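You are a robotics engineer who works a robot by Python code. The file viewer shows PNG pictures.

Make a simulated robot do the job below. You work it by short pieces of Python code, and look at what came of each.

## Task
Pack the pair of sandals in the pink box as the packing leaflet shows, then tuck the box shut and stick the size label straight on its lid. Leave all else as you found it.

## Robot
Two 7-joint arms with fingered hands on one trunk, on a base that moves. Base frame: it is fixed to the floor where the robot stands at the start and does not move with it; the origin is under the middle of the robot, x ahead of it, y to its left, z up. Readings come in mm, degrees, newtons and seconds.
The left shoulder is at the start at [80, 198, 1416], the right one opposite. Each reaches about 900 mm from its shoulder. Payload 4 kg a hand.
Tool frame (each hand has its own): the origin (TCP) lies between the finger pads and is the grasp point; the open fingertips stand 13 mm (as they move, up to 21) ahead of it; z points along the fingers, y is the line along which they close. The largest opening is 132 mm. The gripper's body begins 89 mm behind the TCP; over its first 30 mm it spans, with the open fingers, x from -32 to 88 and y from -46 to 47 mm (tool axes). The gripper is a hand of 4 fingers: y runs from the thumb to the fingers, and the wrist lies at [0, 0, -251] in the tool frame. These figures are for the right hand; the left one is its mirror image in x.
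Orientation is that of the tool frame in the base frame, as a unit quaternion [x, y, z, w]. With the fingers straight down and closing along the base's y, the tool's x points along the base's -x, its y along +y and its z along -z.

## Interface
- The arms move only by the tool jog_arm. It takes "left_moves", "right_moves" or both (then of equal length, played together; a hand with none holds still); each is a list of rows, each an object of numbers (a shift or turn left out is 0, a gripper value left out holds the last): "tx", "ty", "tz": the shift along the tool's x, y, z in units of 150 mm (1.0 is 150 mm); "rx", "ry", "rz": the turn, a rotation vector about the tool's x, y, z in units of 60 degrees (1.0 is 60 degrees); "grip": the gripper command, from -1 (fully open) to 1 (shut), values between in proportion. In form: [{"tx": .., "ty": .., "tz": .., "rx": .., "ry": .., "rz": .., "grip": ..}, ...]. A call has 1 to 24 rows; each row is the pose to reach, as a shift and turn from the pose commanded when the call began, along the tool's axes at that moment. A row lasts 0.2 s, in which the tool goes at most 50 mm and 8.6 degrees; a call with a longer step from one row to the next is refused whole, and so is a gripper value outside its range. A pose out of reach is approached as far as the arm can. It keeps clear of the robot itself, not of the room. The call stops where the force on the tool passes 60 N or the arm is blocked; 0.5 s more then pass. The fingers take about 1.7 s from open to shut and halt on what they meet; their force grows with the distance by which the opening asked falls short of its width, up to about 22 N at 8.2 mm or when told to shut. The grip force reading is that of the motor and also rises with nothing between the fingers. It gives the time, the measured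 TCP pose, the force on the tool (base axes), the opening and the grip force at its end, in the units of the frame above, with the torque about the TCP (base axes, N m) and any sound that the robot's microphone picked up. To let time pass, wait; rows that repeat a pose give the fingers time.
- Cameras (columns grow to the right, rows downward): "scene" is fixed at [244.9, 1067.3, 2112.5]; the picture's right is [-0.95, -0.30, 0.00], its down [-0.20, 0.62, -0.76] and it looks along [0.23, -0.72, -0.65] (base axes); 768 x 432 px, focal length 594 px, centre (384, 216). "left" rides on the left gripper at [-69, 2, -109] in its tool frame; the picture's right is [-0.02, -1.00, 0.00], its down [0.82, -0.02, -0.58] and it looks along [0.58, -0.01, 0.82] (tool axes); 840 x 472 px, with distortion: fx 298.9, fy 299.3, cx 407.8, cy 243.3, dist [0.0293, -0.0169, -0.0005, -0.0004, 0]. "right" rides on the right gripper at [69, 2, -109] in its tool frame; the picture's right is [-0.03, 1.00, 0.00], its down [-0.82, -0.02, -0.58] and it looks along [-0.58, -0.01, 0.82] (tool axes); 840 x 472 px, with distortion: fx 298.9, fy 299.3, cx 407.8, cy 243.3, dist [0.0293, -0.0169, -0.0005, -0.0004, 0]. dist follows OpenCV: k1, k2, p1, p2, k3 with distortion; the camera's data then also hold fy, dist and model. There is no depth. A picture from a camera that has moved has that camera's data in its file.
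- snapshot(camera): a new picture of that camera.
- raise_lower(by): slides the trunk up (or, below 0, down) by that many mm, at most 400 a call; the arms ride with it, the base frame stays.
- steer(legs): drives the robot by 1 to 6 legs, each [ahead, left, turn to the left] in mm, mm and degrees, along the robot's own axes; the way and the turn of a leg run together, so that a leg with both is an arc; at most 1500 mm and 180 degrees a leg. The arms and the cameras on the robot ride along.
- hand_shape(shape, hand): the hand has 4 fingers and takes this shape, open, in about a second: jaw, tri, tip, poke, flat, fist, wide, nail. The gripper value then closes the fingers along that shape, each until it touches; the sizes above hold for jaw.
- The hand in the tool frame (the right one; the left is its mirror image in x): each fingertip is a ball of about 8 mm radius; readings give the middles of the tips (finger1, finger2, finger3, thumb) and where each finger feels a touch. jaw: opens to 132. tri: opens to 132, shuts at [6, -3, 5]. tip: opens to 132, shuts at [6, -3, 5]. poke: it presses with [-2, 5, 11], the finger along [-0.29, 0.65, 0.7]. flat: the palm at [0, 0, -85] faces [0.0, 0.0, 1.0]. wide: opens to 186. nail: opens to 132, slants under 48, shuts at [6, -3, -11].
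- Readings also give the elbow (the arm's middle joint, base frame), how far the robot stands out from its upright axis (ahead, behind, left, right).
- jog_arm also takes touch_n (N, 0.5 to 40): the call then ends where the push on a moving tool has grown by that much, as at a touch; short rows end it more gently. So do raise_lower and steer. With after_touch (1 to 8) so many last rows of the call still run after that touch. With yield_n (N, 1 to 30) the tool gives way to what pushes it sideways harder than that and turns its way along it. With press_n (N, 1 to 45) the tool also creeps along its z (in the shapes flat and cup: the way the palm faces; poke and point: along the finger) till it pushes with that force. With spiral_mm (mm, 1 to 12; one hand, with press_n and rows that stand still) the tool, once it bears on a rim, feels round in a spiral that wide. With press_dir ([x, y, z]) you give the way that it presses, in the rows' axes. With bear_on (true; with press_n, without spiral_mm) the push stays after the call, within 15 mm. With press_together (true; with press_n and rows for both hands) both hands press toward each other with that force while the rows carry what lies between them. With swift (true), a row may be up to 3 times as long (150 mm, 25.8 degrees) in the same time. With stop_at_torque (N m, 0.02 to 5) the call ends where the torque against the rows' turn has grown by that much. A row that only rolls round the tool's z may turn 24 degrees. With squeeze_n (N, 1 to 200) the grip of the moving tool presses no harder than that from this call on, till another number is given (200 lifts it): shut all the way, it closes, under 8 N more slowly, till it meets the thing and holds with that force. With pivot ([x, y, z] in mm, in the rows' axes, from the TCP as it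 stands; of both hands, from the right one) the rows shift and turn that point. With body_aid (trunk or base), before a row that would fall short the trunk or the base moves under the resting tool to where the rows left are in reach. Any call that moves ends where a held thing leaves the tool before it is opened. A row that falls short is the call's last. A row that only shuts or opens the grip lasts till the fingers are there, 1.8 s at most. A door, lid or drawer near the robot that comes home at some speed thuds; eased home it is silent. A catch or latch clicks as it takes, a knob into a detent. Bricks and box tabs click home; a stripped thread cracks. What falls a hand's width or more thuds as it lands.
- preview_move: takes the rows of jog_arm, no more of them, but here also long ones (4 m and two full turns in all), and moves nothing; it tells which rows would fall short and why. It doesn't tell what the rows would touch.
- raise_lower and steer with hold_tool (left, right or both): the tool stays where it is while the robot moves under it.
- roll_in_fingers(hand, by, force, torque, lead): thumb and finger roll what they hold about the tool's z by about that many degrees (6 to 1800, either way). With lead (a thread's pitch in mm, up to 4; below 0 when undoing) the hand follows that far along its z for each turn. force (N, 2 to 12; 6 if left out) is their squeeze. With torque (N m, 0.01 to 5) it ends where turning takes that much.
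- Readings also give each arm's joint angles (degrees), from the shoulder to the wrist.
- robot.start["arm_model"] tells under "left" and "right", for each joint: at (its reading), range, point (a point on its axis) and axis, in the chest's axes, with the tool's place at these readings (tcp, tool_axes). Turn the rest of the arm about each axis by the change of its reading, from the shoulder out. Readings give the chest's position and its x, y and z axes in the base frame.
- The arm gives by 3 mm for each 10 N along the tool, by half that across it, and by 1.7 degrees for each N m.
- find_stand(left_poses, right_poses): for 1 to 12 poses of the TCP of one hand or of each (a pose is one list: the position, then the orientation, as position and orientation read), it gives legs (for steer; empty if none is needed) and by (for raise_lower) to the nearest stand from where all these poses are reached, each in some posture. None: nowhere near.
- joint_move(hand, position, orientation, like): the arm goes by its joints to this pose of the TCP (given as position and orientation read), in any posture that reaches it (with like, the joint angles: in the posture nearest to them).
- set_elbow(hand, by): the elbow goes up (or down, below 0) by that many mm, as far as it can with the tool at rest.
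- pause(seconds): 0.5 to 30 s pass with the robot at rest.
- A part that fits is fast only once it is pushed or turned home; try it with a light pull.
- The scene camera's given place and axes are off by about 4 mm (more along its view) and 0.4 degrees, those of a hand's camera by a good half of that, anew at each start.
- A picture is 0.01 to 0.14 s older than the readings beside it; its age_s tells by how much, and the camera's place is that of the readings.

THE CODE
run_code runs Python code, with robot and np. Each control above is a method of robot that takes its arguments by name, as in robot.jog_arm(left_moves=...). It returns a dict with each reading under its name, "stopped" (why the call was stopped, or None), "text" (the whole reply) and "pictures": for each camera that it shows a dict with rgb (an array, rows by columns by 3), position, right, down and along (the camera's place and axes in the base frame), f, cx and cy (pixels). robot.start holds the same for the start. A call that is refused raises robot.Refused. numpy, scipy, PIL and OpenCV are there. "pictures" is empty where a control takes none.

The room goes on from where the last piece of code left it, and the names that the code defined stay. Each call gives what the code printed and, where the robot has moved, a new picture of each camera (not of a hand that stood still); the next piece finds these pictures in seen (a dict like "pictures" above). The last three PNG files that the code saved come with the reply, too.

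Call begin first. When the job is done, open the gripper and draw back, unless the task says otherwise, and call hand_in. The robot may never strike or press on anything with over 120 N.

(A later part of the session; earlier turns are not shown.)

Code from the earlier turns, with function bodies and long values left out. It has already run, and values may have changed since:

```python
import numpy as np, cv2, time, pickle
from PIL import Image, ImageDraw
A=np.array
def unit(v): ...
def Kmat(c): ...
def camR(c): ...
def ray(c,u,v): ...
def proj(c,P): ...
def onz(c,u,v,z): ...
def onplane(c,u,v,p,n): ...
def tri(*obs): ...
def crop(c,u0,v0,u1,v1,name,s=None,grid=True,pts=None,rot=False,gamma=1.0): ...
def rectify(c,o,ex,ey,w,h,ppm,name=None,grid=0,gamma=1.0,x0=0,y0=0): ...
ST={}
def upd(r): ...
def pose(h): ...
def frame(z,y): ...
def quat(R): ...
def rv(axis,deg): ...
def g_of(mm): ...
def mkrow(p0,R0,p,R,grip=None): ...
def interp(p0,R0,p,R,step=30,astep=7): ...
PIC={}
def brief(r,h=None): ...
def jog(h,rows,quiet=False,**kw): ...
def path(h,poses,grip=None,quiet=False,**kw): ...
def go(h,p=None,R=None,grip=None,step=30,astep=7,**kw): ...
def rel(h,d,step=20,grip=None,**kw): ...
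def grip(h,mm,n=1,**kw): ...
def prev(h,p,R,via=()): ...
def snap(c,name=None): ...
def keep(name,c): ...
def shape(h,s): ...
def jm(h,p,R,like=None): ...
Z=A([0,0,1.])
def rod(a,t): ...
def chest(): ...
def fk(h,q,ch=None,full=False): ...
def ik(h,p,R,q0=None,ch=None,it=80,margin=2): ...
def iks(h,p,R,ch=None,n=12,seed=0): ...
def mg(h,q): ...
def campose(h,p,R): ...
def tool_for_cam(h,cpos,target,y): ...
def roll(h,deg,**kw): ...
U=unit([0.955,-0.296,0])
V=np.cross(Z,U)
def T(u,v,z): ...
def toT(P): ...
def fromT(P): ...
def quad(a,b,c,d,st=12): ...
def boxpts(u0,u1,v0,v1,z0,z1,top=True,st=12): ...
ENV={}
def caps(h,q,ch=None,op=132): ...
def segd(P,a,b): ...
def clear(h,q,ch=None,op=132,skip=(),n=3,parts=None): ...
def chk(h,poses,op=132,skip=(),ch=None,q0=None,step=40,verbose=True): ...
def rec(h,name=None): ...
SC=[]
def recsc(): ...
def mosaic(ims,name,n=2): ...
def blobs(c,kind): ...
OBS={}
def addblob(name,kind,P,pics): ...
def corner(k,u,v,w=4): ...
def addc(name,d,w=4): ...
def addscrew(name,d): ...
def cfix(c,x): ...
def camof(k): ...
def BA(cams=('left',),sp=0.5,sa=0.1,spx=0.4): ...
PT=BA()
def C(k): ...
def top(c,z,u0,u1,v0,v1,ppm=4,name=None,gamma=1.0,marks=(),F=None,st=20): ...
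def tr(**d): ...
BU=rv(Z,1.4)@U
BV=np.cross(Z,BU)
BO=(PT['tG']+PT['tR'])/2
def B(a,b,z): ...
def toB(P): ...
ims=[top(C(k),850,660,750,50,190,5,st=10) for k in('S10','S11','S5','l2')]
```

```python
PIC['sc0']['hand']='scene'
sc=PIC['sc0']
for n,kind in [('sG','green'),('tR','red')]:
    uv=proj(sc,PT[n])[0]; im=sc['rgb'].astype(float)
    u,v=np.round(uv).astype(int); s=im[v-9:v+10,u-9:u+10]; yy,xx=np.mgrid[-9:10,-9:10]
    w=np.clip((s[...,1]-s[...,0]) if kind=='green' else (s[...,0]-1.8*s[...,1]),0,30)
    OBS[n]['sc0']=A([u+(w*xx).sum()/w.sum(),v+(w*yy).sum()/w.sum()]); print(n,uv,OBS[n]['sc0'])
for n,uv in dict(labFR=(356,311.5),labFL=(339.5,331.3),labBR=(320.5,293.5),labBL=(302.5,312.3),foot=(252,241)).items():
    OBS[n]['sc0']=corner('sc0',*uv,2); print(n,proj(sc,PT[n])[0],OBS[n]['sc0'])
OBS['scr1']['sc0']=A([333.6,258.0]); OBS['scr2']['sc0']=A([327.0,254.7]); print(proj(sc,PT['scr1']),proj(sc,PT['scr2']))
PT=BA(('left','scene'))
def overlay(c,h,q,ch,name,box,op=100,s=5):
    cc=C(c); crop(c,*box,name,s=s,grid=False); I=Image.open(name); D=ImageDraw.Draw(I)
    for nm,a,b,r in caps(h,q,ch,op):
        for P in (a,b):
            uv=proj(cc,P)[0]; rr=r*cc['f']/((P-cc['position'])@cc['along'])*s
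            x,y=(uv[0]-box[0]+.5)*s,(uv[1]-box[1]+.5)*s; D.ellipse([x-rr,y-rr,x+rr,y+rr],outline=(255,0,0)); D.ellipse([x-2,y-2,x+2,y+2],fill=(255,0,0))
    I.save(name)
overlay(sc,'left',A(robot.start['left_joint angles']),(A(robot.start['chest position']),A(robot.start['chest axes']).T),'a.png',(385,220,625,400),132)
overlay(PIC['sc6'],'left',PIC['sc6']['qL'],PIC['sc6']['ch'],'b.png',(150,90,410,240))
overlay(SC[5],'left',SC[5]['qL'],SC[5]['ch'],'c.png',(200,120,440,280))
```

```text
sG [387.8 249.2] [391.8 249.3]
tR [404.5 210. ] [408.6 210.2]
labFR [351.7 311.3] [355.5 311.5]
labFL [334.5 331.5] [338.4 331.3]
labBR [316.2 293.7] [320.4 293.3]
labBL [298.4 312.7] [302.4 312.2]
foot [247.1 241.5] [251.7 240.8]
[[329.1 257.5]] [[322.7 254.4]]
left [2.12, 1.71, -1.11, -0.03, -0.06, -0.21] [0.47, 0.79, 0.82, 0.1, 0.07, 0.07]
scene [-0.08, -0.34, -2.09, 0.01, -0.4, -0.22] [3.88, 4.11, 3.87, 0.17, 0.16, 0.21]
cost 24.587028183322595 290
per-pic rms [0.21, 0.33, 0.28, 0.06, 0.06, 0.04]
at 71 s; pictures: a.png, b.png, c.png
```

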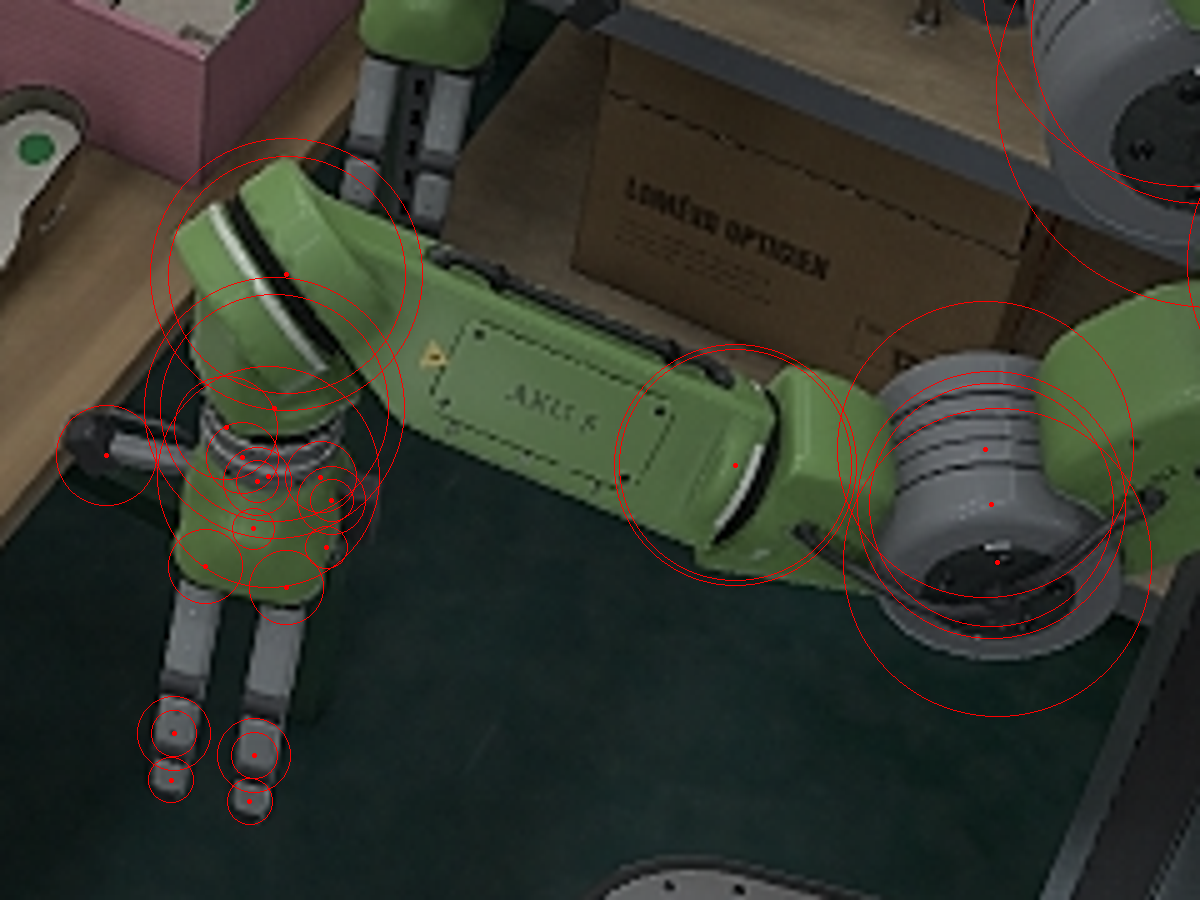

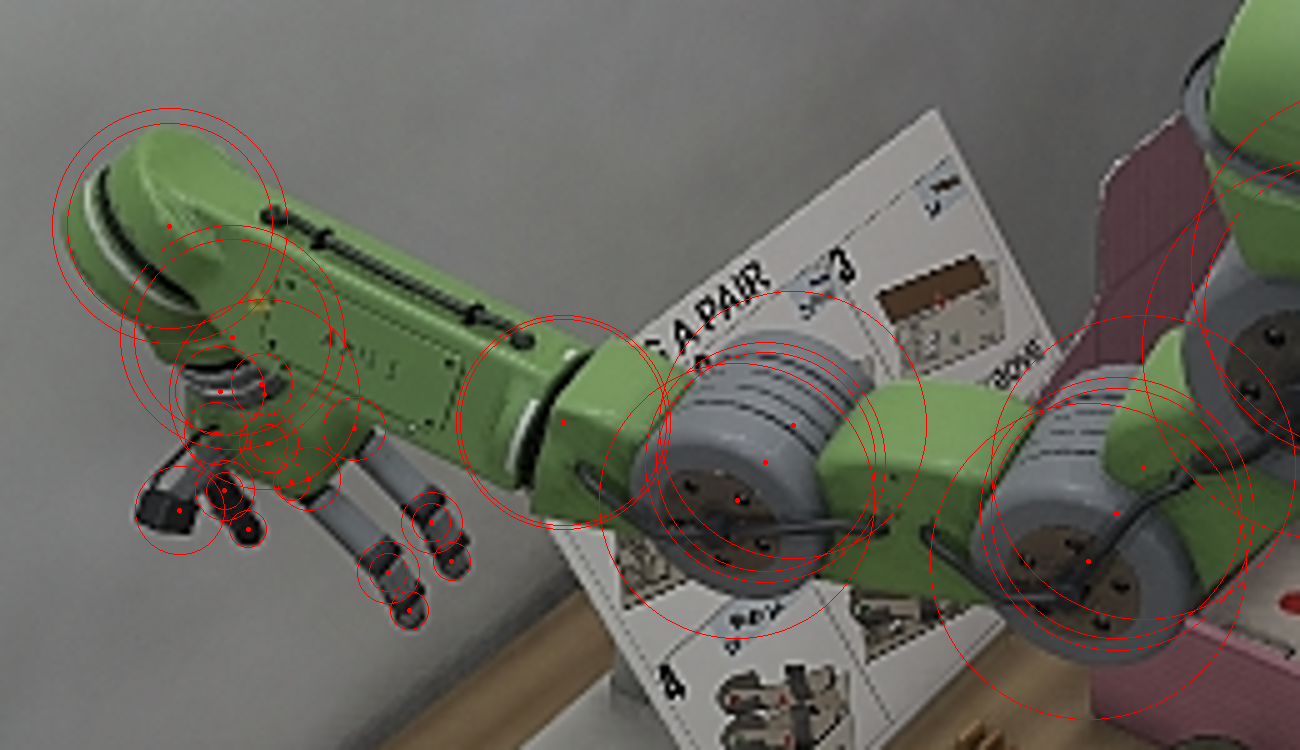

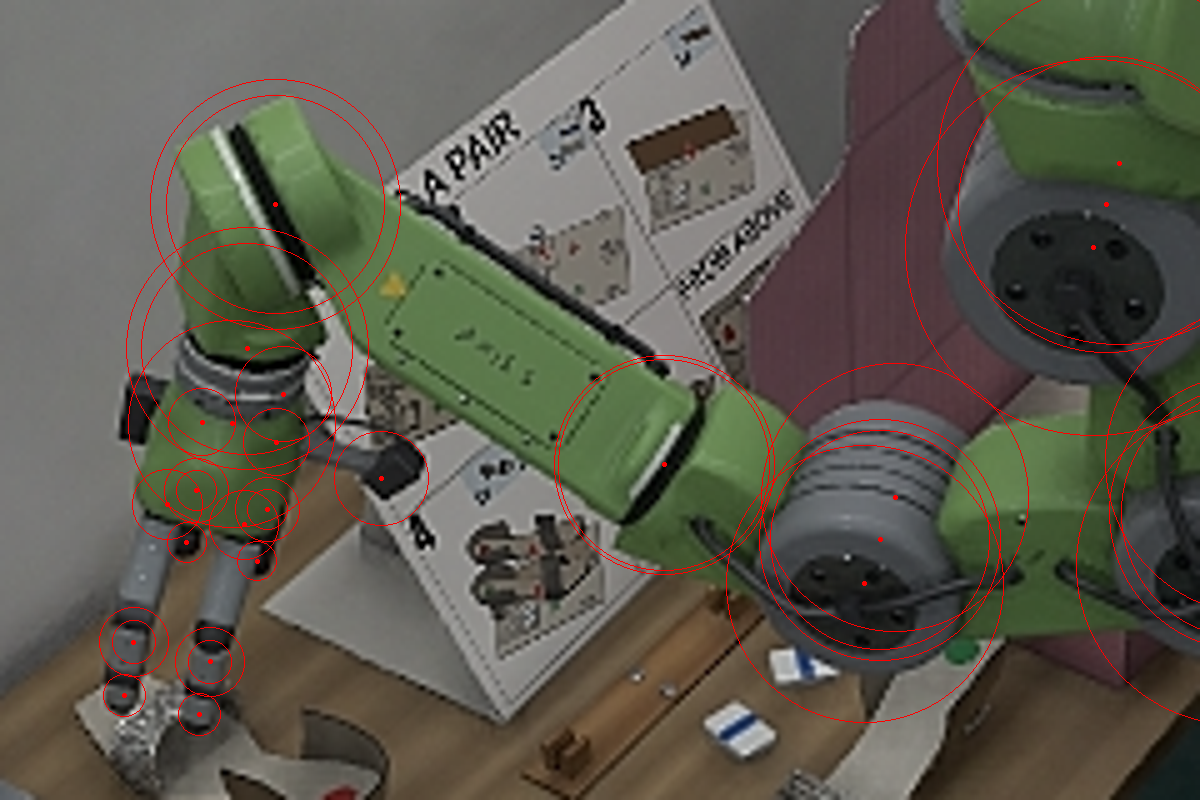

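```python
lib5=r'''
def caps(h,q,ch=None,op=132):
    p,R,pts,axs=fk(h,q,ch,True); s=1 if h=='right' else -1
    t=lambda x,y,z:p+R@A([s*x,y,z])
    C=[('sh',pts[1]-axs[1]*30,pts[1]+axs[1]*30,72),('up1',pts[1],pts[2],58),('j3',pts[2]-axs[2]*30,pts[2]+axs[2]*30,62),('up2',pts[2],pts[3],52),('elb',pts[3]-axs[3]*25,pts[3]+axs[3]*25,58),('fore',pts[3],pts[4],48),('fore2',pts[4],pts[5],42),('wr',pts[5],pts[5],49),('col',t(0,0,-240),t(0,0,-160),37),('cam',t(20,0,-150),t(72,2,-115),20),('knob',t(-35,0,-150),t(-35,0,-130),14)]
    for x in(-16,16):
        for y in(-1,1): C.append(('palm',t(x,y*20,-150),t(x,y*29,-105),19))
    w=op/2+8
    for x in(-18,18):
        for y in(-1,1):
            k=max(w,0.5*(w+45))
            C.append(('fin',t(x,y*32,-95),t(x,y*k,-30),14)); C.append(('tip',t(x,y*k,-30),t(x,y*w,5),9))
    return C
def base_T(): return toT(ST['chest position'])
'''
open('lib5.py','w').write(lib5); exec(lib5)
chk('left',[(T(615,-100,1060),frame(-Z,-U)),(T(620,260,1070),frame(-Z,-V))],op=100)
chk('right',[(T(440,-300,1050),frame(-Z,V))]);
```

```text
[ 615. -100. 1060.] q [ -42.   14.   63.   32.   54. -140.  -84.] err 0.0 worst [(66, 'lid', 'fin'), (68, 'box', 'tip'), (138, 'sandG', 'tip')] end [(66, 'lid', 'fin'), (87, 'box', 'tip'), (142, 'sandG', 'tip')]
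[ 620.  260. 1070.] q [   3.  -27.   93.   48.   64. -152.  -29.] err 0.1 worst [(61, 'lid', 'fin'), (89, 'box', 'tip'), (97, 'sandG', 'tip')] end [(101, 'sandG', 'tip'), (121, 'disp', 'tip'), (152, 'lid', 'fin')]
[ 440. -300. 1050.] q [ 35. -63.  92.  86. 116. 153. -10.] err 0.0 worst [(119, 'box', 'tip'), (194, 'table', 'tip'), (268, 'lid', 'knob')] end [(119, 'box', 'tip'), (194, 'table', 'tip'), (268, 'lid', 'knob')]
at 71 s; pictures: none, as the robot has not moved
```

```python
go('left',T(615,-100,1060),frame(-Z,-U),step=20); go('left',T(600,260,1070),frame(-Z,-V))
go('right',T(420,-330,1040),frame(-Z,V))
r=upd(robot.steer(legs=[[20,-130,0]])); brief(r); print(base_T())
shape('left','tip'); print(ST['left_fingertips']); 
grip('left',40); print(ST['left_fingertips']); a=snap('left'); sa=recsc()
shape('left','nail'); grip('left',40); print(ST['left_fingertips']); b=snap('left'); sb=recsc()
mosaic([a,b],'a.png'); mosaic([cv2.resize(x['rgb'][170:310,290:420],None,fx=5,fy=5,interpolation=cv2.INTER_CUBIC) for x in(sa,sb)],'b.png')
```

```text
left p=[ 559.7 -276.3 1059.2] z=[-0.005, -0.004, -1.0] y=[-0.954, 0.299, 0.004] F=[-0.3, 0.2, 0.1] M=[-0.01, 0.04, 0.02] open=98.6 gf=0.0 | left joints allow a turn about the tool's z of: [100.0, -260.0]
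left p=[ 649.3   70.8 1069.3] z=[-0.002, 0.0, -1.0] y=[-0.298, -0.954, 0.0] F=[-0.8, 0.2, 1.0] M=[0.03, 0.02, -0.01] open=98.6 gf=0.1 | left joints allow a turn about the tool's z of: [150.0, -200.0]
right p=[ 254.1 -473.8 1033. ] z=[0.002, -0.001, -1.0] y=[0.513, 0.858, 0.001] F=[-0.7, -0.6, 0.4] M=[-0.01, 0.01, 0.03] open=131.6 gf=0.0 | right hand out of reach, approached as far as the arm can: row 5 (row 5: the arm would meet the robot's body; short by 4.0 mm and 1.0 degrees) | right joints allow a turn about the tool's z of: [200.0, 0.0]
left p=[ 629.   -62.9 1070. ] z=[-0.001, 0.004, -1.0] y=[-0.301, -0.954, -0.004] F=[0.2, -0.2, 0.1] M=[0.05, -0.02, -0.01] open=98.6 gf=0.1 | right p=[ 232.6 -607.2 1030.5] z=[-0.003, 0.005, -1.0] y=[0.513, 0.858, 0.003] F=[0.6, -1.0, -1.0] M=[0.03, 0.01, 0.0] open=131.6 gf=0.2
[ 174.7  -83.5 1398.1]
left p=[ 629.1  -60.  1070.1] z=[-0.001, 0.004, -1.0] y=[-0.301, -0.954, -0.004] F=[-0.4, 0.5, 0.4] M=[0.0, 0.02, 0.06] open=131.7 gf=0.1
[[-18.0, 74.1, 5.7], [17.9, 73.4, 5.7], [17.8, -74.2, 5.7], [-18.5, -74.6, 5.9]]
left p=[ 628.7  -60.7 1070.4] z=[-0.001, 0.004, -1.0] y=[-0.301, -0.954, -0.004] F=[0.7, -0.1, -0.7] M=[0.0, 0.0, 0.0] open=39.3 gf=0.0 | left_mean force: [0.02, 0.01, -0.01] | right_mean force: [-0.04, -0.05, -0.05] | left joints allow a turn about the tool's z of: [150.0, -190.0]
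[[-18.1, 26.9, 5.0], [17.3, 27.0, 5.0], [18.4, -27.1, 4.5], [-17.8, -28.1, 4.8]]
left p=[ 628.7  -60.7 1070.4] z=[-0.002, 0.002, -1.0] y=[-0.301, -0.954, -0.002] F=[-0.6, 0.5, 0.7] M=[-0.01, -0.03, -0.01] open=125.2 gf=0.1
left p=[ 628.7  -60.7 1070.4] z=[-0.002, 0.002, -1.0] y=[-0.301, -0.954, -0.002] F=[-0.3, -0.2, 0.5] M=[0.01, 0.02, 0.0] open=39.4 gf=0.1 | left_mean force: [-0.07, -0.08, -0.04] | right_mean force: [0.15, -0.07, 0.03] | left joints allow a turn about the tool's z of: [150.0, -190.0]
[[-17.9, 27.4, -11.3], [18.2, 27.6, -10.9], [18.5, -27.3, -11.0], [-18.0, -28.6, -10.0]]
at 86 s; pictures: scene, right, left, a.png, b.png
```

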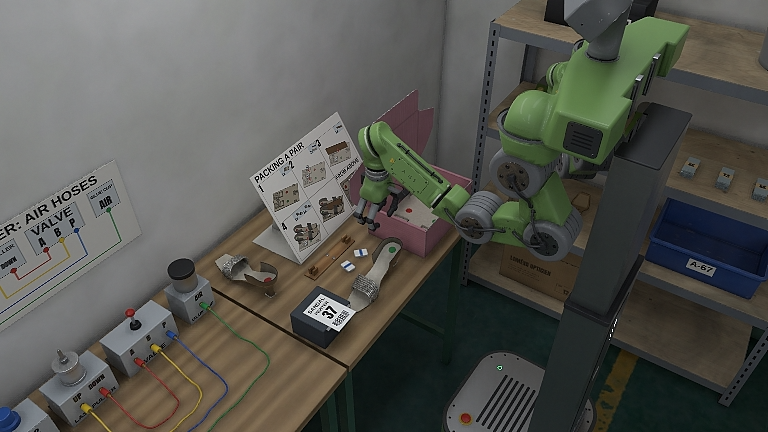

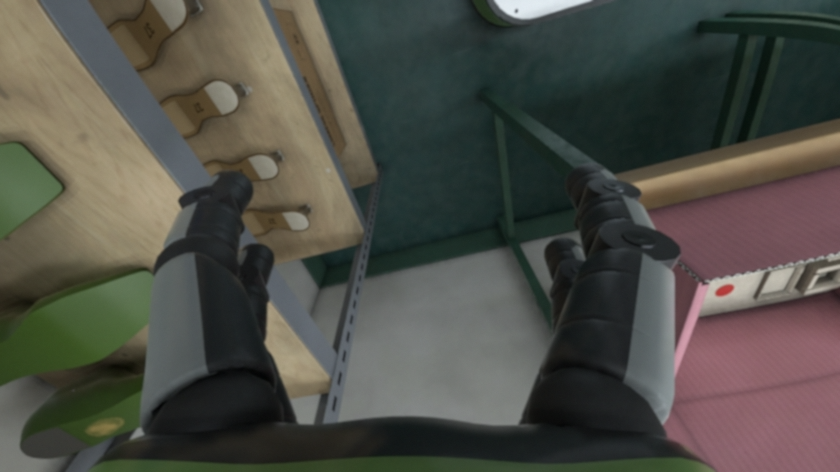

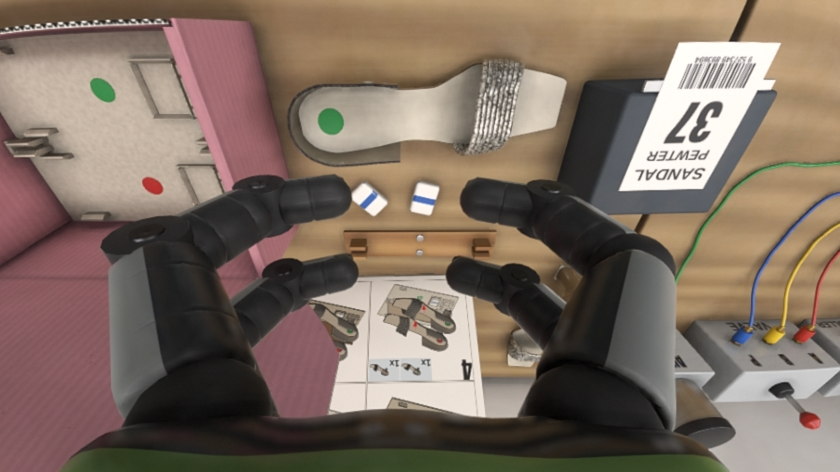

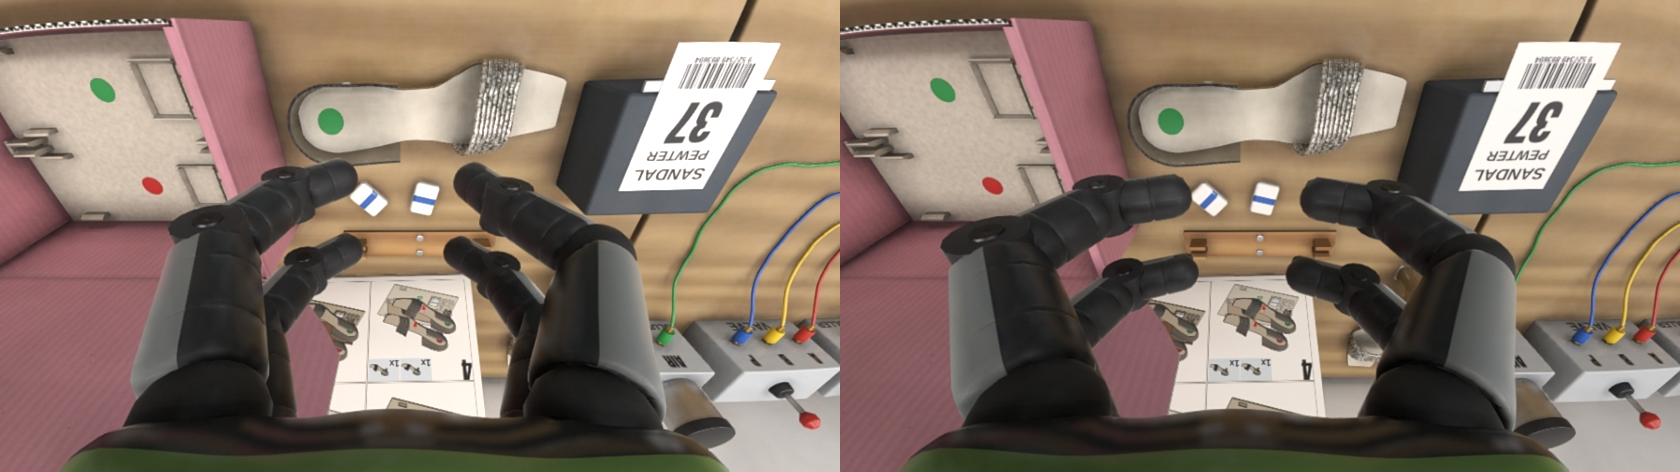

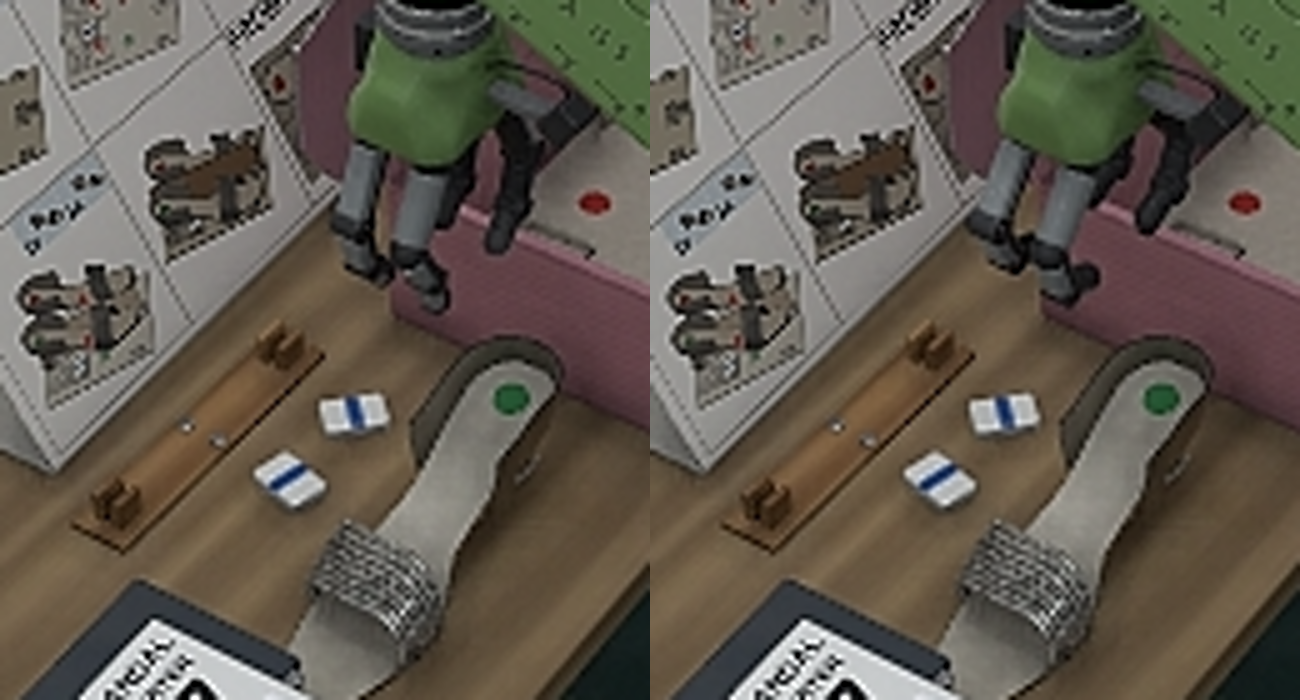

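```python
rec('left','L1')
def front(c,a,b0,b1,z0,z1,ppm=2,name=None,st=20,gamma=1.0):
    im=rectify(c,B(a,b1,z1),-BV,-Z,b1-b0,z1-z0,ppm,gamma=gamma)
    I=Image.fromarray(im); D=ImageDraw.Draw(I)
    for v in range(int(np.ceil(b0/st))*st,int(b1),st):
        x=(b1-v)*ppm; D.text((x-8,0),str(v),fill=(255,255,0))
        for u in range(int(np.ceil(z0/st))*st,int(z1),st):
            y=(z1-u)*ppm; D.rectangle([x-1,y-1,x,y],fill=(0,255,255))
    for u in range(int(np.ceil(z0/st))*st,int(z1),st): D.text((0,(z1-u)*ppm-5),str(u),fill=(255,255,0))
    if name: I.save(name)
    return np.asarray(I)
front(C('sc0'),101,-270,290,900,1300,2.5,'a.png')
PIC['r3']['hand']='right';PIC['r2']['hand']='right';PIC['r1']['hand']='right'
mosaic([front(C(k),101,-270,290,900,1300,1.5) for k in('r1','r2','r3','L1')],'b.png')
mosaic([top(C(k),z,560,700,0,300,2.8) for k,z in(('L1',945),('S10',945),('L1',908),('S10',908),('L1',856),('S10',856))],'c.png')
```

```text
at 86 s; pictures: a.png, b.png, c.png
```

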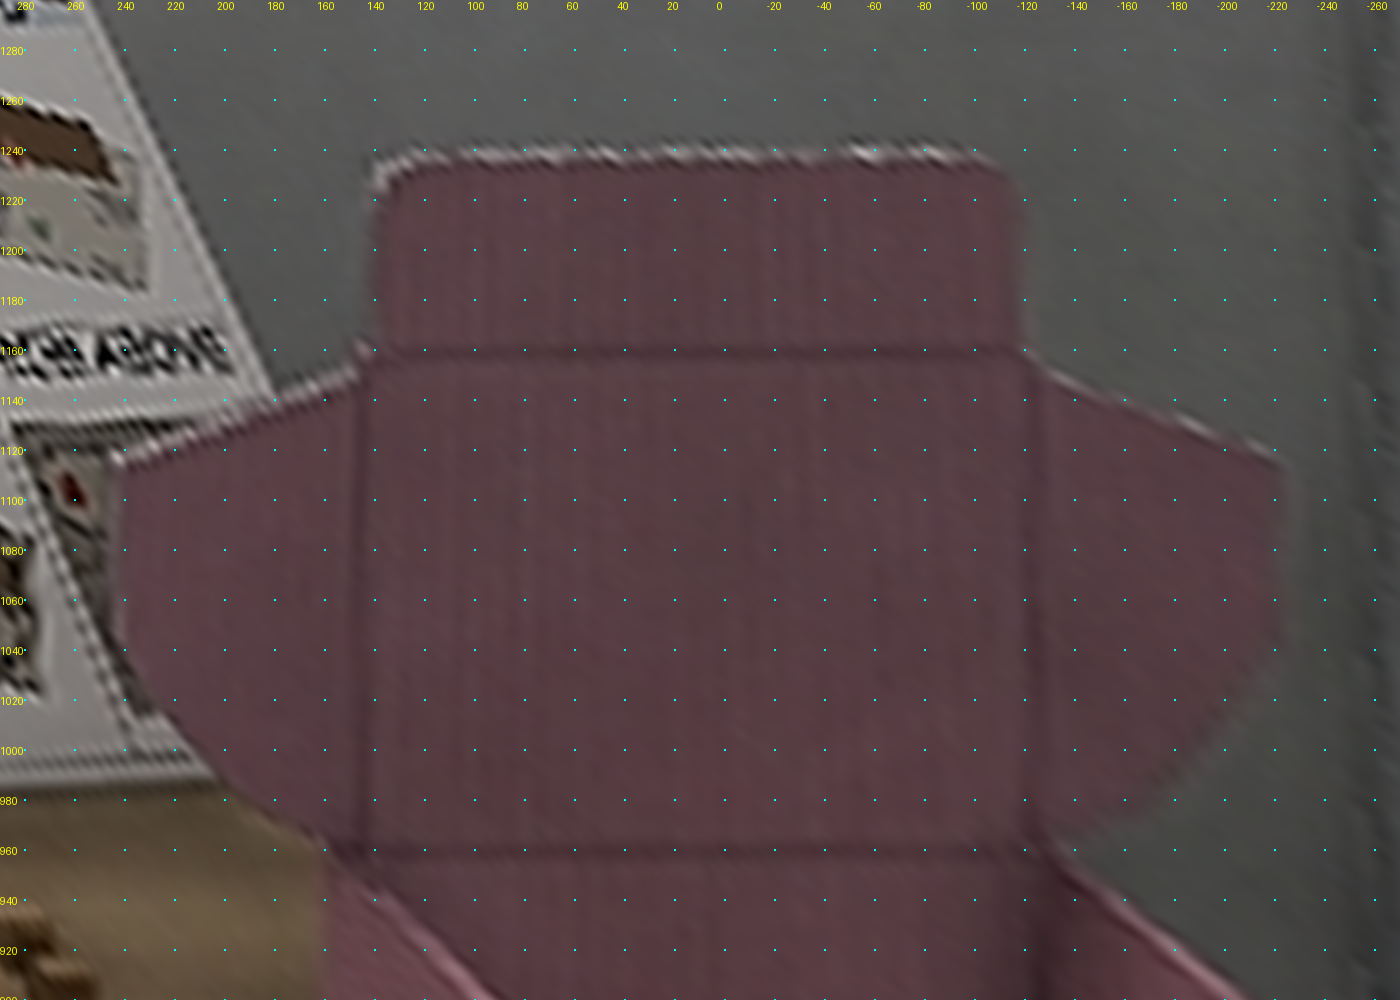

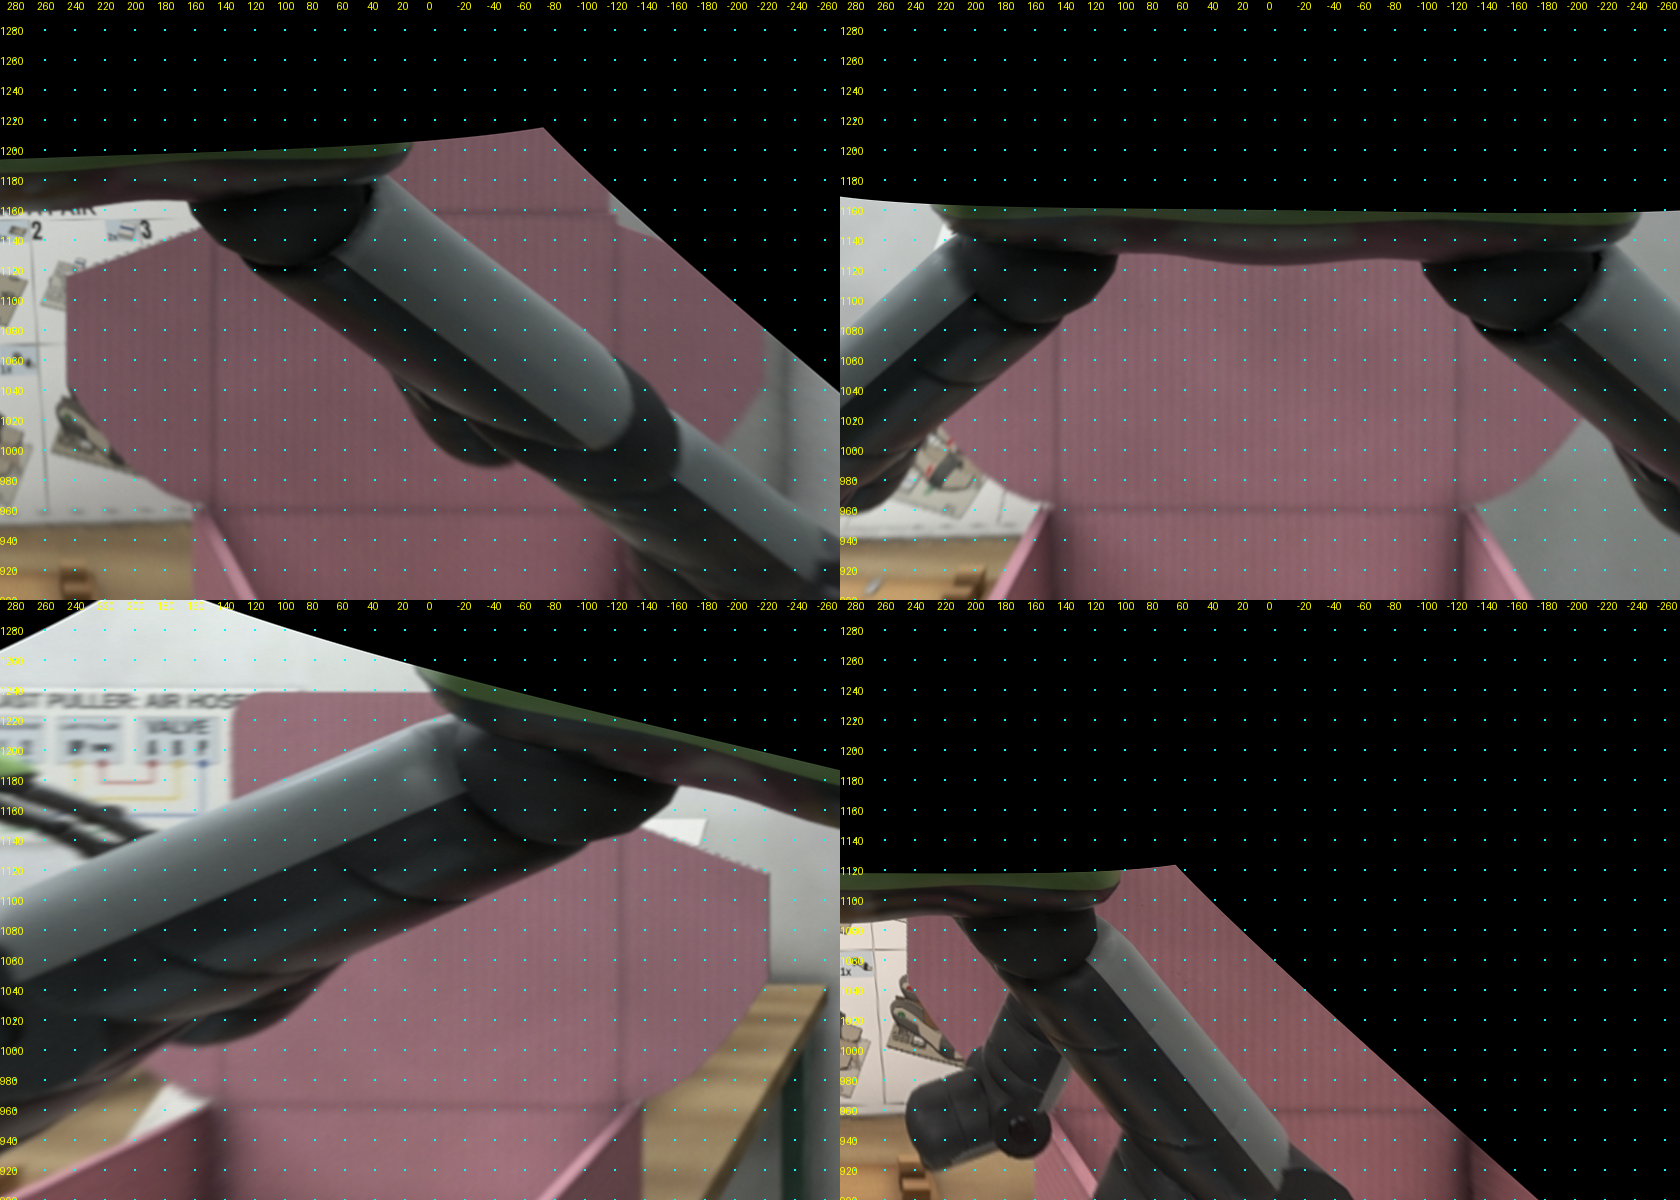

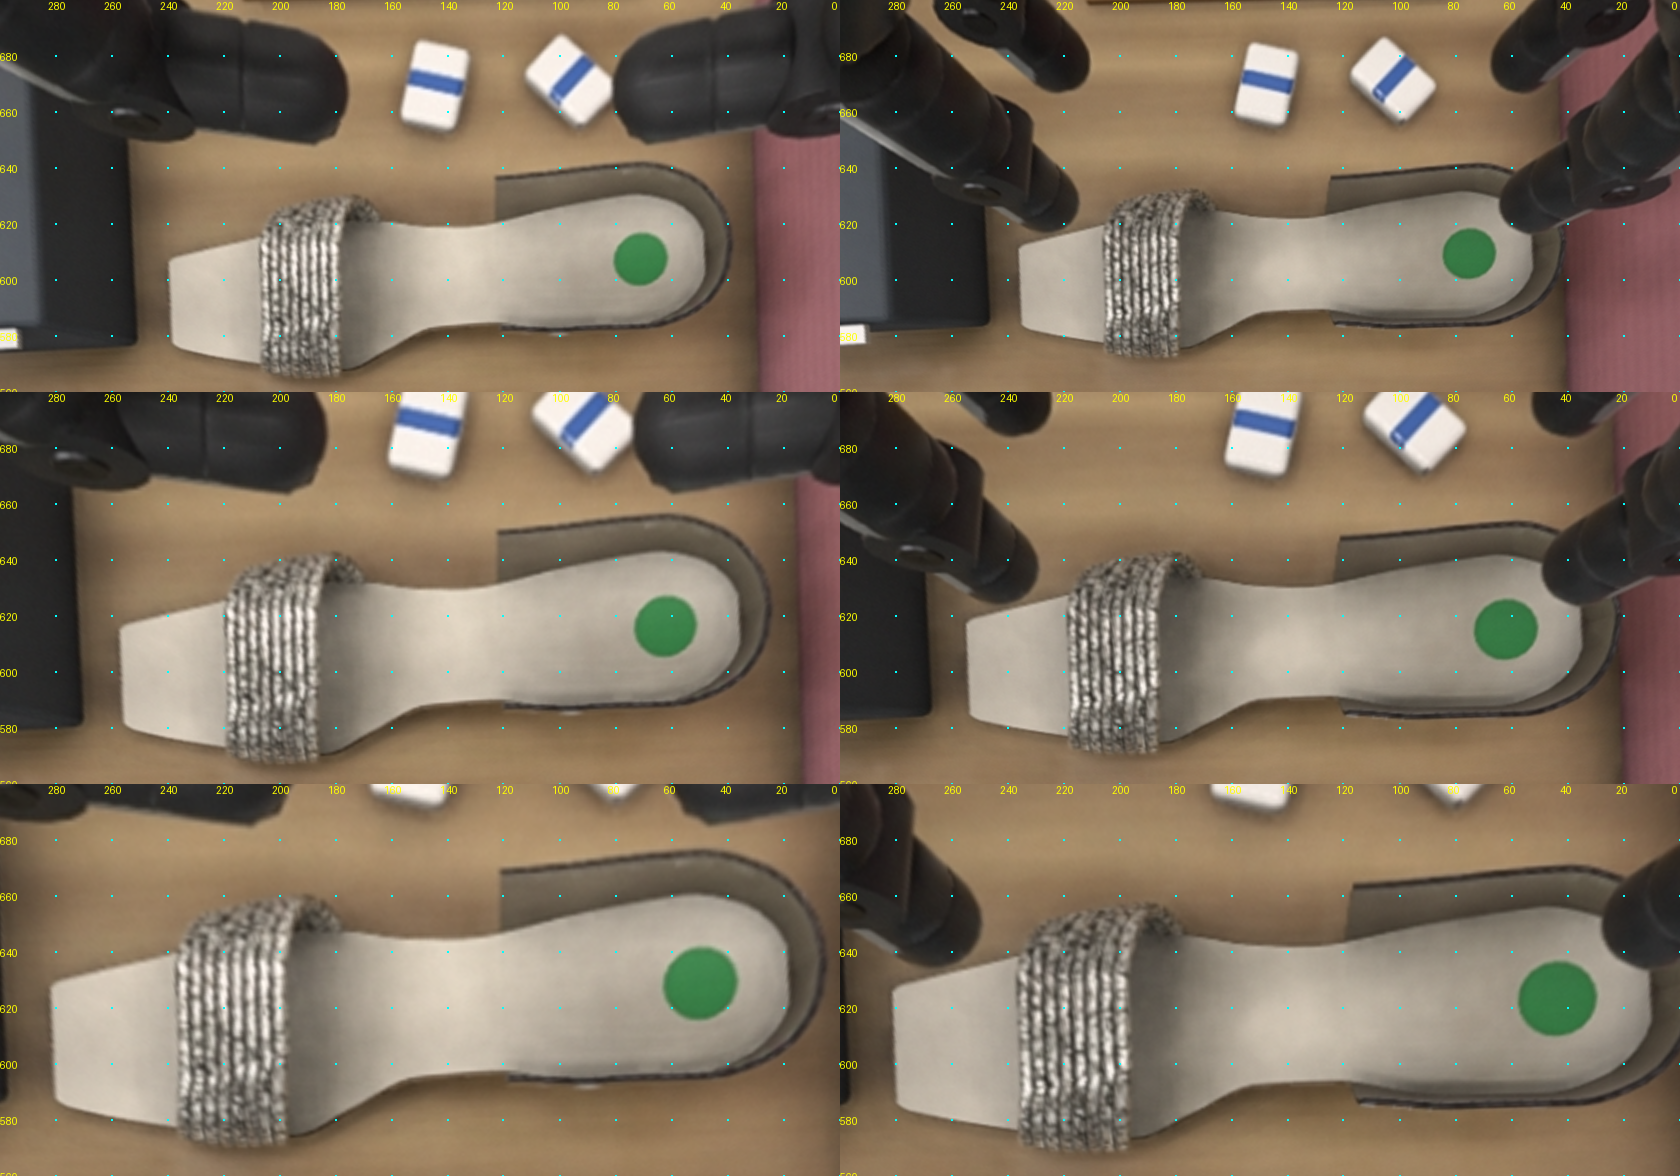

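```python
BO=BO+BV*11; FB=(BU,BV,BO)
from matplotlib.path import Path as MPath
def polypts(poly,st=6):
    poly=A(poly,float); x,y=np.meshgrid(np.arange(poly[:,0].min(),poly[:,0].max(),st),np.arange(poly[:,1].min(),poly[:,1].max(),st)); P=np.c_[x.ravel(),y.ravel()]
    ins=A([cv2.pointPolygonTest(poly.astype(np.float32),(float(a),float(b)),False)>=0 for a,b in P])
    E=[np.linspace(poly[i],poly[(i+1)%len(poly)],int(np.linalg.norm(poly[i]-poly[(i+1)%len(poly)])/4)+2) for i in range(len(poly))]
    return np.vstack([P[ins]]+E)
half=[(135,960),(150,964),(185,984),(212,1010),(233,1044),(233,1116),(135,1152),(130,1160),(130,1225),(115,1238)]
L=polypts(half+[(-b,z) for b,z in half[::-1]],8)
ENV['lid']=A([B(100.5,b,z) for b,z in L])
def bq(a,b,c,d,st=6):
    f=lambda p:toT(B(*p)); return quad(f(a),f(b),f(c),f(d),st)
ENV['box']=np.vstack([bq((a,-146,850),(a,146,850),(a,146,959),(a,-146,959)) for a in(-103,-100,100)]+[bq((-103,b,850),(101,b,850),(101,b,959),(-103,b,959)) for b in(-146,-138,138,146)])
ENV['sandG']=np.vstack([boxpts(583,644,34,123,850,942,st=6),boxpts(570,650,123,282,850,905,st=6)])
ENV['disp']=boxpts(575,685,300,420,850,924)
ENV['sandR']=boxpts(800,1040,315,400,850,945)
def grasp_frames(long_dir,tx,ty,flip):
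    y=np.cross(Z,long_dir)*(1 if flip else -1)
    return frame(-Z,y)@rv([0,1,0],ty)@rv([1,0,0],tx)
s1c,s1d=T(713,150,0),rv(Z,-11)@U
s2c,s2d=T(714.5,84,0),rv(Z,48)@U
for nm,cc,d in [('s1',s1c,s1d),('s2',s2c,s2d)]:
  for flip in(0,1):
    for ty in(-6,0,6):
      for tx in(-3,0,3):
        R=grasp_frames(d,tx,ty,flip); p=cc+Z*864
        q,e,a=ik('left',p,R,A(ST['left_joint angles'])+A([0,0,0,0,0,0,170*flip]))
        if nm=='s1' and (tx or ty): continue
        print(nm,flip,ty,tx,round(e,1),q.round(),clear('left',q,op=42,skip=('table',)))
```

```text
Traceback (most recent call last):
  File "code42", line 3, in <module>
    from matplotlib.path import Path as MPath
ModuleNotFoundError: No module named 'matplotlib'
at 86 s; pictures: none, as the robot has not moved
```

```python
def polypts(poly,st=6):
    poly=A(poly,float); x,y=np.meshgrid(np.arange(poly[:,0].min(),poly[:,0].max(),st),np.arange(poly[:,1].min(),poly[:,1].max(),st)); P=np.c_[x.ravel(),y.ravel()]
    ins=A([cv2.pointPolygonTest(poly.astype(np.float32),(float(a),float(b)),False)>=0 for a,b in P])
    E=[np.linspace(poly[i],poly[(i+1)%len(poly)],int(np.linalg.norm(poly[i]-poly[(i+1)%len(poly)])/4)+2) for i in range(len(poly))]
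    return np.vstack([P[ins]]+E)
print(toT(BO))
half=[(135,960),(150,964),(185,984),(212,1010),(233,1044),(233,1116),(135,1152),(130,1160),(130,1225),(115,1238)]
L=polypts(half+[(-b,z) for b,z in half[::-1]],8)
ENV['lid']=A([B(100.5,b,z) for b,z in L])
def bq(a,b,c,d,st=6):
    f=lambda p:toT(B(*p)); return quad(f(a),f(b),f(c),f(d),st)
ENV['box']=np.vstack([bq((a,-146,850),(a,146,850),(a,146,959),(a,-146,959)) for a in(-103,-100,100)]+[bq((-103,b,850),(101,b,850),(101,b,959),(-103,b,959)) for b in(-146,-138,138,146)])
ENV['sandG']=np.vstack([boxpts(583,644,34,123,850,942,st=6),boxpts(570,650,123,282,850,905,st=6)])
ENV['disp']=boxpts(575,685,300,420,850,924)
ENV['sandR']=boxpts(800,1040,315,400,850,945)
def grasp_frames(long_dir,tx,ty,flip):
    y=np.cross(Z,long_dir)*(1 if flip else -1)
    return frame(-Z,y)@rv([0,1,0],ty)@rv([1,0,0],tx)
s1c,s1d=T(713,150,0),rv(Z,-11)@U
s2c,s2d=T(714.5,84,0),rv(Z,48)@U
for nm,cc,d in [('s1',s1c,s1d),('s2',s2c,s2d)]:
  for flip in(0,1):
    for ty in(-6,0,6):
      for tx in(-3,0,3):
        if nm=='s1' and (tx or ty): continue
        R=grasp_frames(d,tx,ty,flip); p=cc+Z*864
        q,e,a=ik('left',p,R,A(ST['left_joint angles'])+A([0,0,0,0,0,0,170*flip]))
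        print(nm,flip,ty,tx,round(e,1),q.round(),clear('left',q,op=42,skip=('table',)))
```

```text
[ 654.7 -155.3    0. ]
s1 0 0 0 0.1 [   5.    8.   29.   59.   40. -118.  -65.] [(25, 'sandG', 'fin'), (30, 'lid', 'wr'), (91, 'leaf', 'tip')]
s1 1 0 0 0.1 [   5.    7.   32.   57.   39. -117.  114.] [(25, 'sandG', 'fin'), (30, 'lid', 'wr'), (90, 'leaf', 'cam')]
s2 0 -6 -3 0.0 [  -0.    5.   44.   41.   43. -113.   -4.] [(-7, 'lid', 'wr'), (18, 'sandG', 'fin'), (38, 'box', 'cam')]
s2 0 -6 0 0.0 [  -1.    7.   44.   39.   42. -114.   -3.] [(-20, 'lid', 'wr'), (19, 'sandG', 'fin'), (34, 'box', 'cam')]
s2 0 -6 3 0.0 [  -2.   10.   42.   36.   41. -116.   -1.] [(-33, 'lid', 'wr'), (21, 'sandG', 'fin'), (31, 'box', 'cam')]
s2 0 0 -3 0.0 [  -3.    1.   44.   48.   38. -110.   -3.] [(-2, 'lid', 'wr'), (16, 'sandG', 'fin'), (27, 'box', 'cam')]
s2 0 0 0 0.0 [  -4.    3.   44.   45.   37. -112.   -1.] [(-14, 'lid', 'wr'), (17, 'sandG', 'fin'), (23, 'box', 'cam')]
s2 0 0 3 0.0 [  -5.    6.   43.   42.   36. -114.    0.] [(-24, 'lid', 'wr'), (18, 'sandG', 'fin'), (19, 'box', 'cam')]
s2 0 6 -3 0.0 [  -5.   -3.   44.   54.   31. -107.   -2.] [(9, 'lid', 'palm'), (11, 'sandG', 'fin'), (16, 'box', 'cam')]
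s2 0 6 0 0.0 [  -6.   -0.   43.   51.   30. -110.   -0.] [(3, 'lid', 'palm'), (12, 'box', 'cam'), (14, 'sandG', 'fin')]
s2 0 6 3 0.0 [  -7.    2.   43.   47.   30. -112.    2.] [(-5, 'lid', 'wr'), (8, 'box', 'cam'), (16, 'sandG', 'fin')]
s2 1 -6 -3 6.8 [ -6.  -2.  75.   4.  21. -89. 170.] [(-3, 'lid', 'wr'), (17, 'sandG', 'fin'), (39, 'box', 'palm')]
s2 1 -6 0 2.5 [ -6.  -5.  78.   4.  21. -87. 170.] [(4, 'lid', 'palm'), (14, 'sandG', 'fin'), (37, 'box', 'palm')]
s2 1 -6 3 0.1 [ -5.  -9.  77.  12.  23. -88. 170.] [(9, 'lid', 'palm'), (11, 'sandG', 'fin'), (38, 'box', 'palm')]
s2 1 0 -3 3.6 [ -4.   3.  70.   4.  27. -95. 170.] [(-22, 'lid', 'wr'), (19, 'sandG', 'fin'), (42, 'box', 'fin')]
s2 1 0 0 0.0 [ -4.   0.  72.   6.  28. -94. 170.] [(-14, 'lid', 'wr'), (17, 'sandG', 'fin'), (39, 'box', 'fin')]
s2 1 0 3 0.1 [ -3.  -4.  68.  19.  31. -97. 170.] [(-2, 'lid', 'wr'), (16, 'sandG', 'fin'), (40, 'box', 'fin')]
s2 1 6 -3 1.2 [  -2.   10.   63.    4.   34. -100.  170.] [(-31, 'lid', 'wr'), (21, 'sandG', 'fin'), (41, 'box', 'fin')]
s2 1 6 0 0.0 [  -1.    5.   64.   11.   36. -101.  170.] [(-20, 'lid', 'wr'), (19, 'sandG', 'fin'), (42, 'box', 'fin')]
s2 1 6 3 0.2 [  -0.    1.   61.   21.   39. -103.  170.] [(-7, 'lid', 'wr'), (18, 'sandG', 'fin'), (43, 'box', 'fin')]
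at 86 s; pictures: none, as the robot has not moved
```

```python
shape('left','jaw'); grip('left',42)
R=grasp_frames(s1d,0,0,0)
chk('left',[(s1c+Z*1000+V*10,R),(s1c+Z*900,R)],op=42,skip=('table',))
go('left',s1c+Z*1000+V*10,R); go('left',s1c+Z*900,R,step=15)
c=rec('left','L2'); print(toT(pose('left')[0]),ST['left_fingertips'])
top(C('L2'),860,660,770,50,210,7,'a.png',st=10)
```

```text
left p=[ 628.7  -60.7 1070.4] z=[-0.001, 0.004, -1.0] y=[-0.301, -0.954, -0.004] F=[0.1, -0.3, 0.6] M=[0.0, 0.03, 0.0] open=123.9 gf=0.1
left p=[ 628.7  -60.7 1070.4] z=[-0.001, 0.004, -1.0] y=[-0.301, -0.954, -0.004] F=[0.4, 0.4, 0.7] M=[-0.02, 0.03, 0.0] open=40.3 gf=0.2 | left_mean force: [0.19, 0.16, 0.1] | right_mean force: [0.26, 0.0, 0.0] | left joints allow a turn about the tool's z of: [150.0, -190.0]
[ 713.  160. 1000.] q [   6.    1.   56.   54.   59. -146.  -48.] err 0.0 worst [(34, 'lid', 'fin'), (62, 'sandG', 'tip'), (121, 'disp', 'tip')] end [(34, 'lid', 'fin'), (62, 'sandG', 'tip'), (121, 'disp', 'tip')]
[713. 150. 900.] q [   5.    5.   37.   59.   44. -126.  -61.] err 0.0 worst [(30, 'sandG', 'fin'), (33, 'lid', 'palm'), (98, 'disp', 'fin')] end [(30, 'sandG', 'fin'), (33, 'lid', 'palm'), (98, 'disp', 'fin')]
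left p=[ 727.1  -60.2 1001.2] z=[-0.003, 0.003, -1.0] y=[-0.473, -0.881, -0.001] F=[0.2, 0.8, -0.5] M=[-0.01, 0.02, -0.02] open=41.0 gf=0.1 | left joints allow a turn about the tool's z of: [140.0, -240.0]
left p=[728.  -65.8 897.3] z=[0.005, -0.003, -1.0] y=[-0.473, -0.881, 0.0] F=[0.4, -0.4, -0.2] M=[0.0, 0.02, -0.01] open=41.0 gf=0.0 | left joints allow a turn about the tool's z of: [110.0, -240.0]
[714.8 152.7 897.3] [[-17.8, 29.2, 4.6], [18.3, 29.3, 4.9], [17.7, -27.9, 5.5], [-17.8, -29.2, 5.3]]
at 93 s; pictures: scene, left, a.png
```

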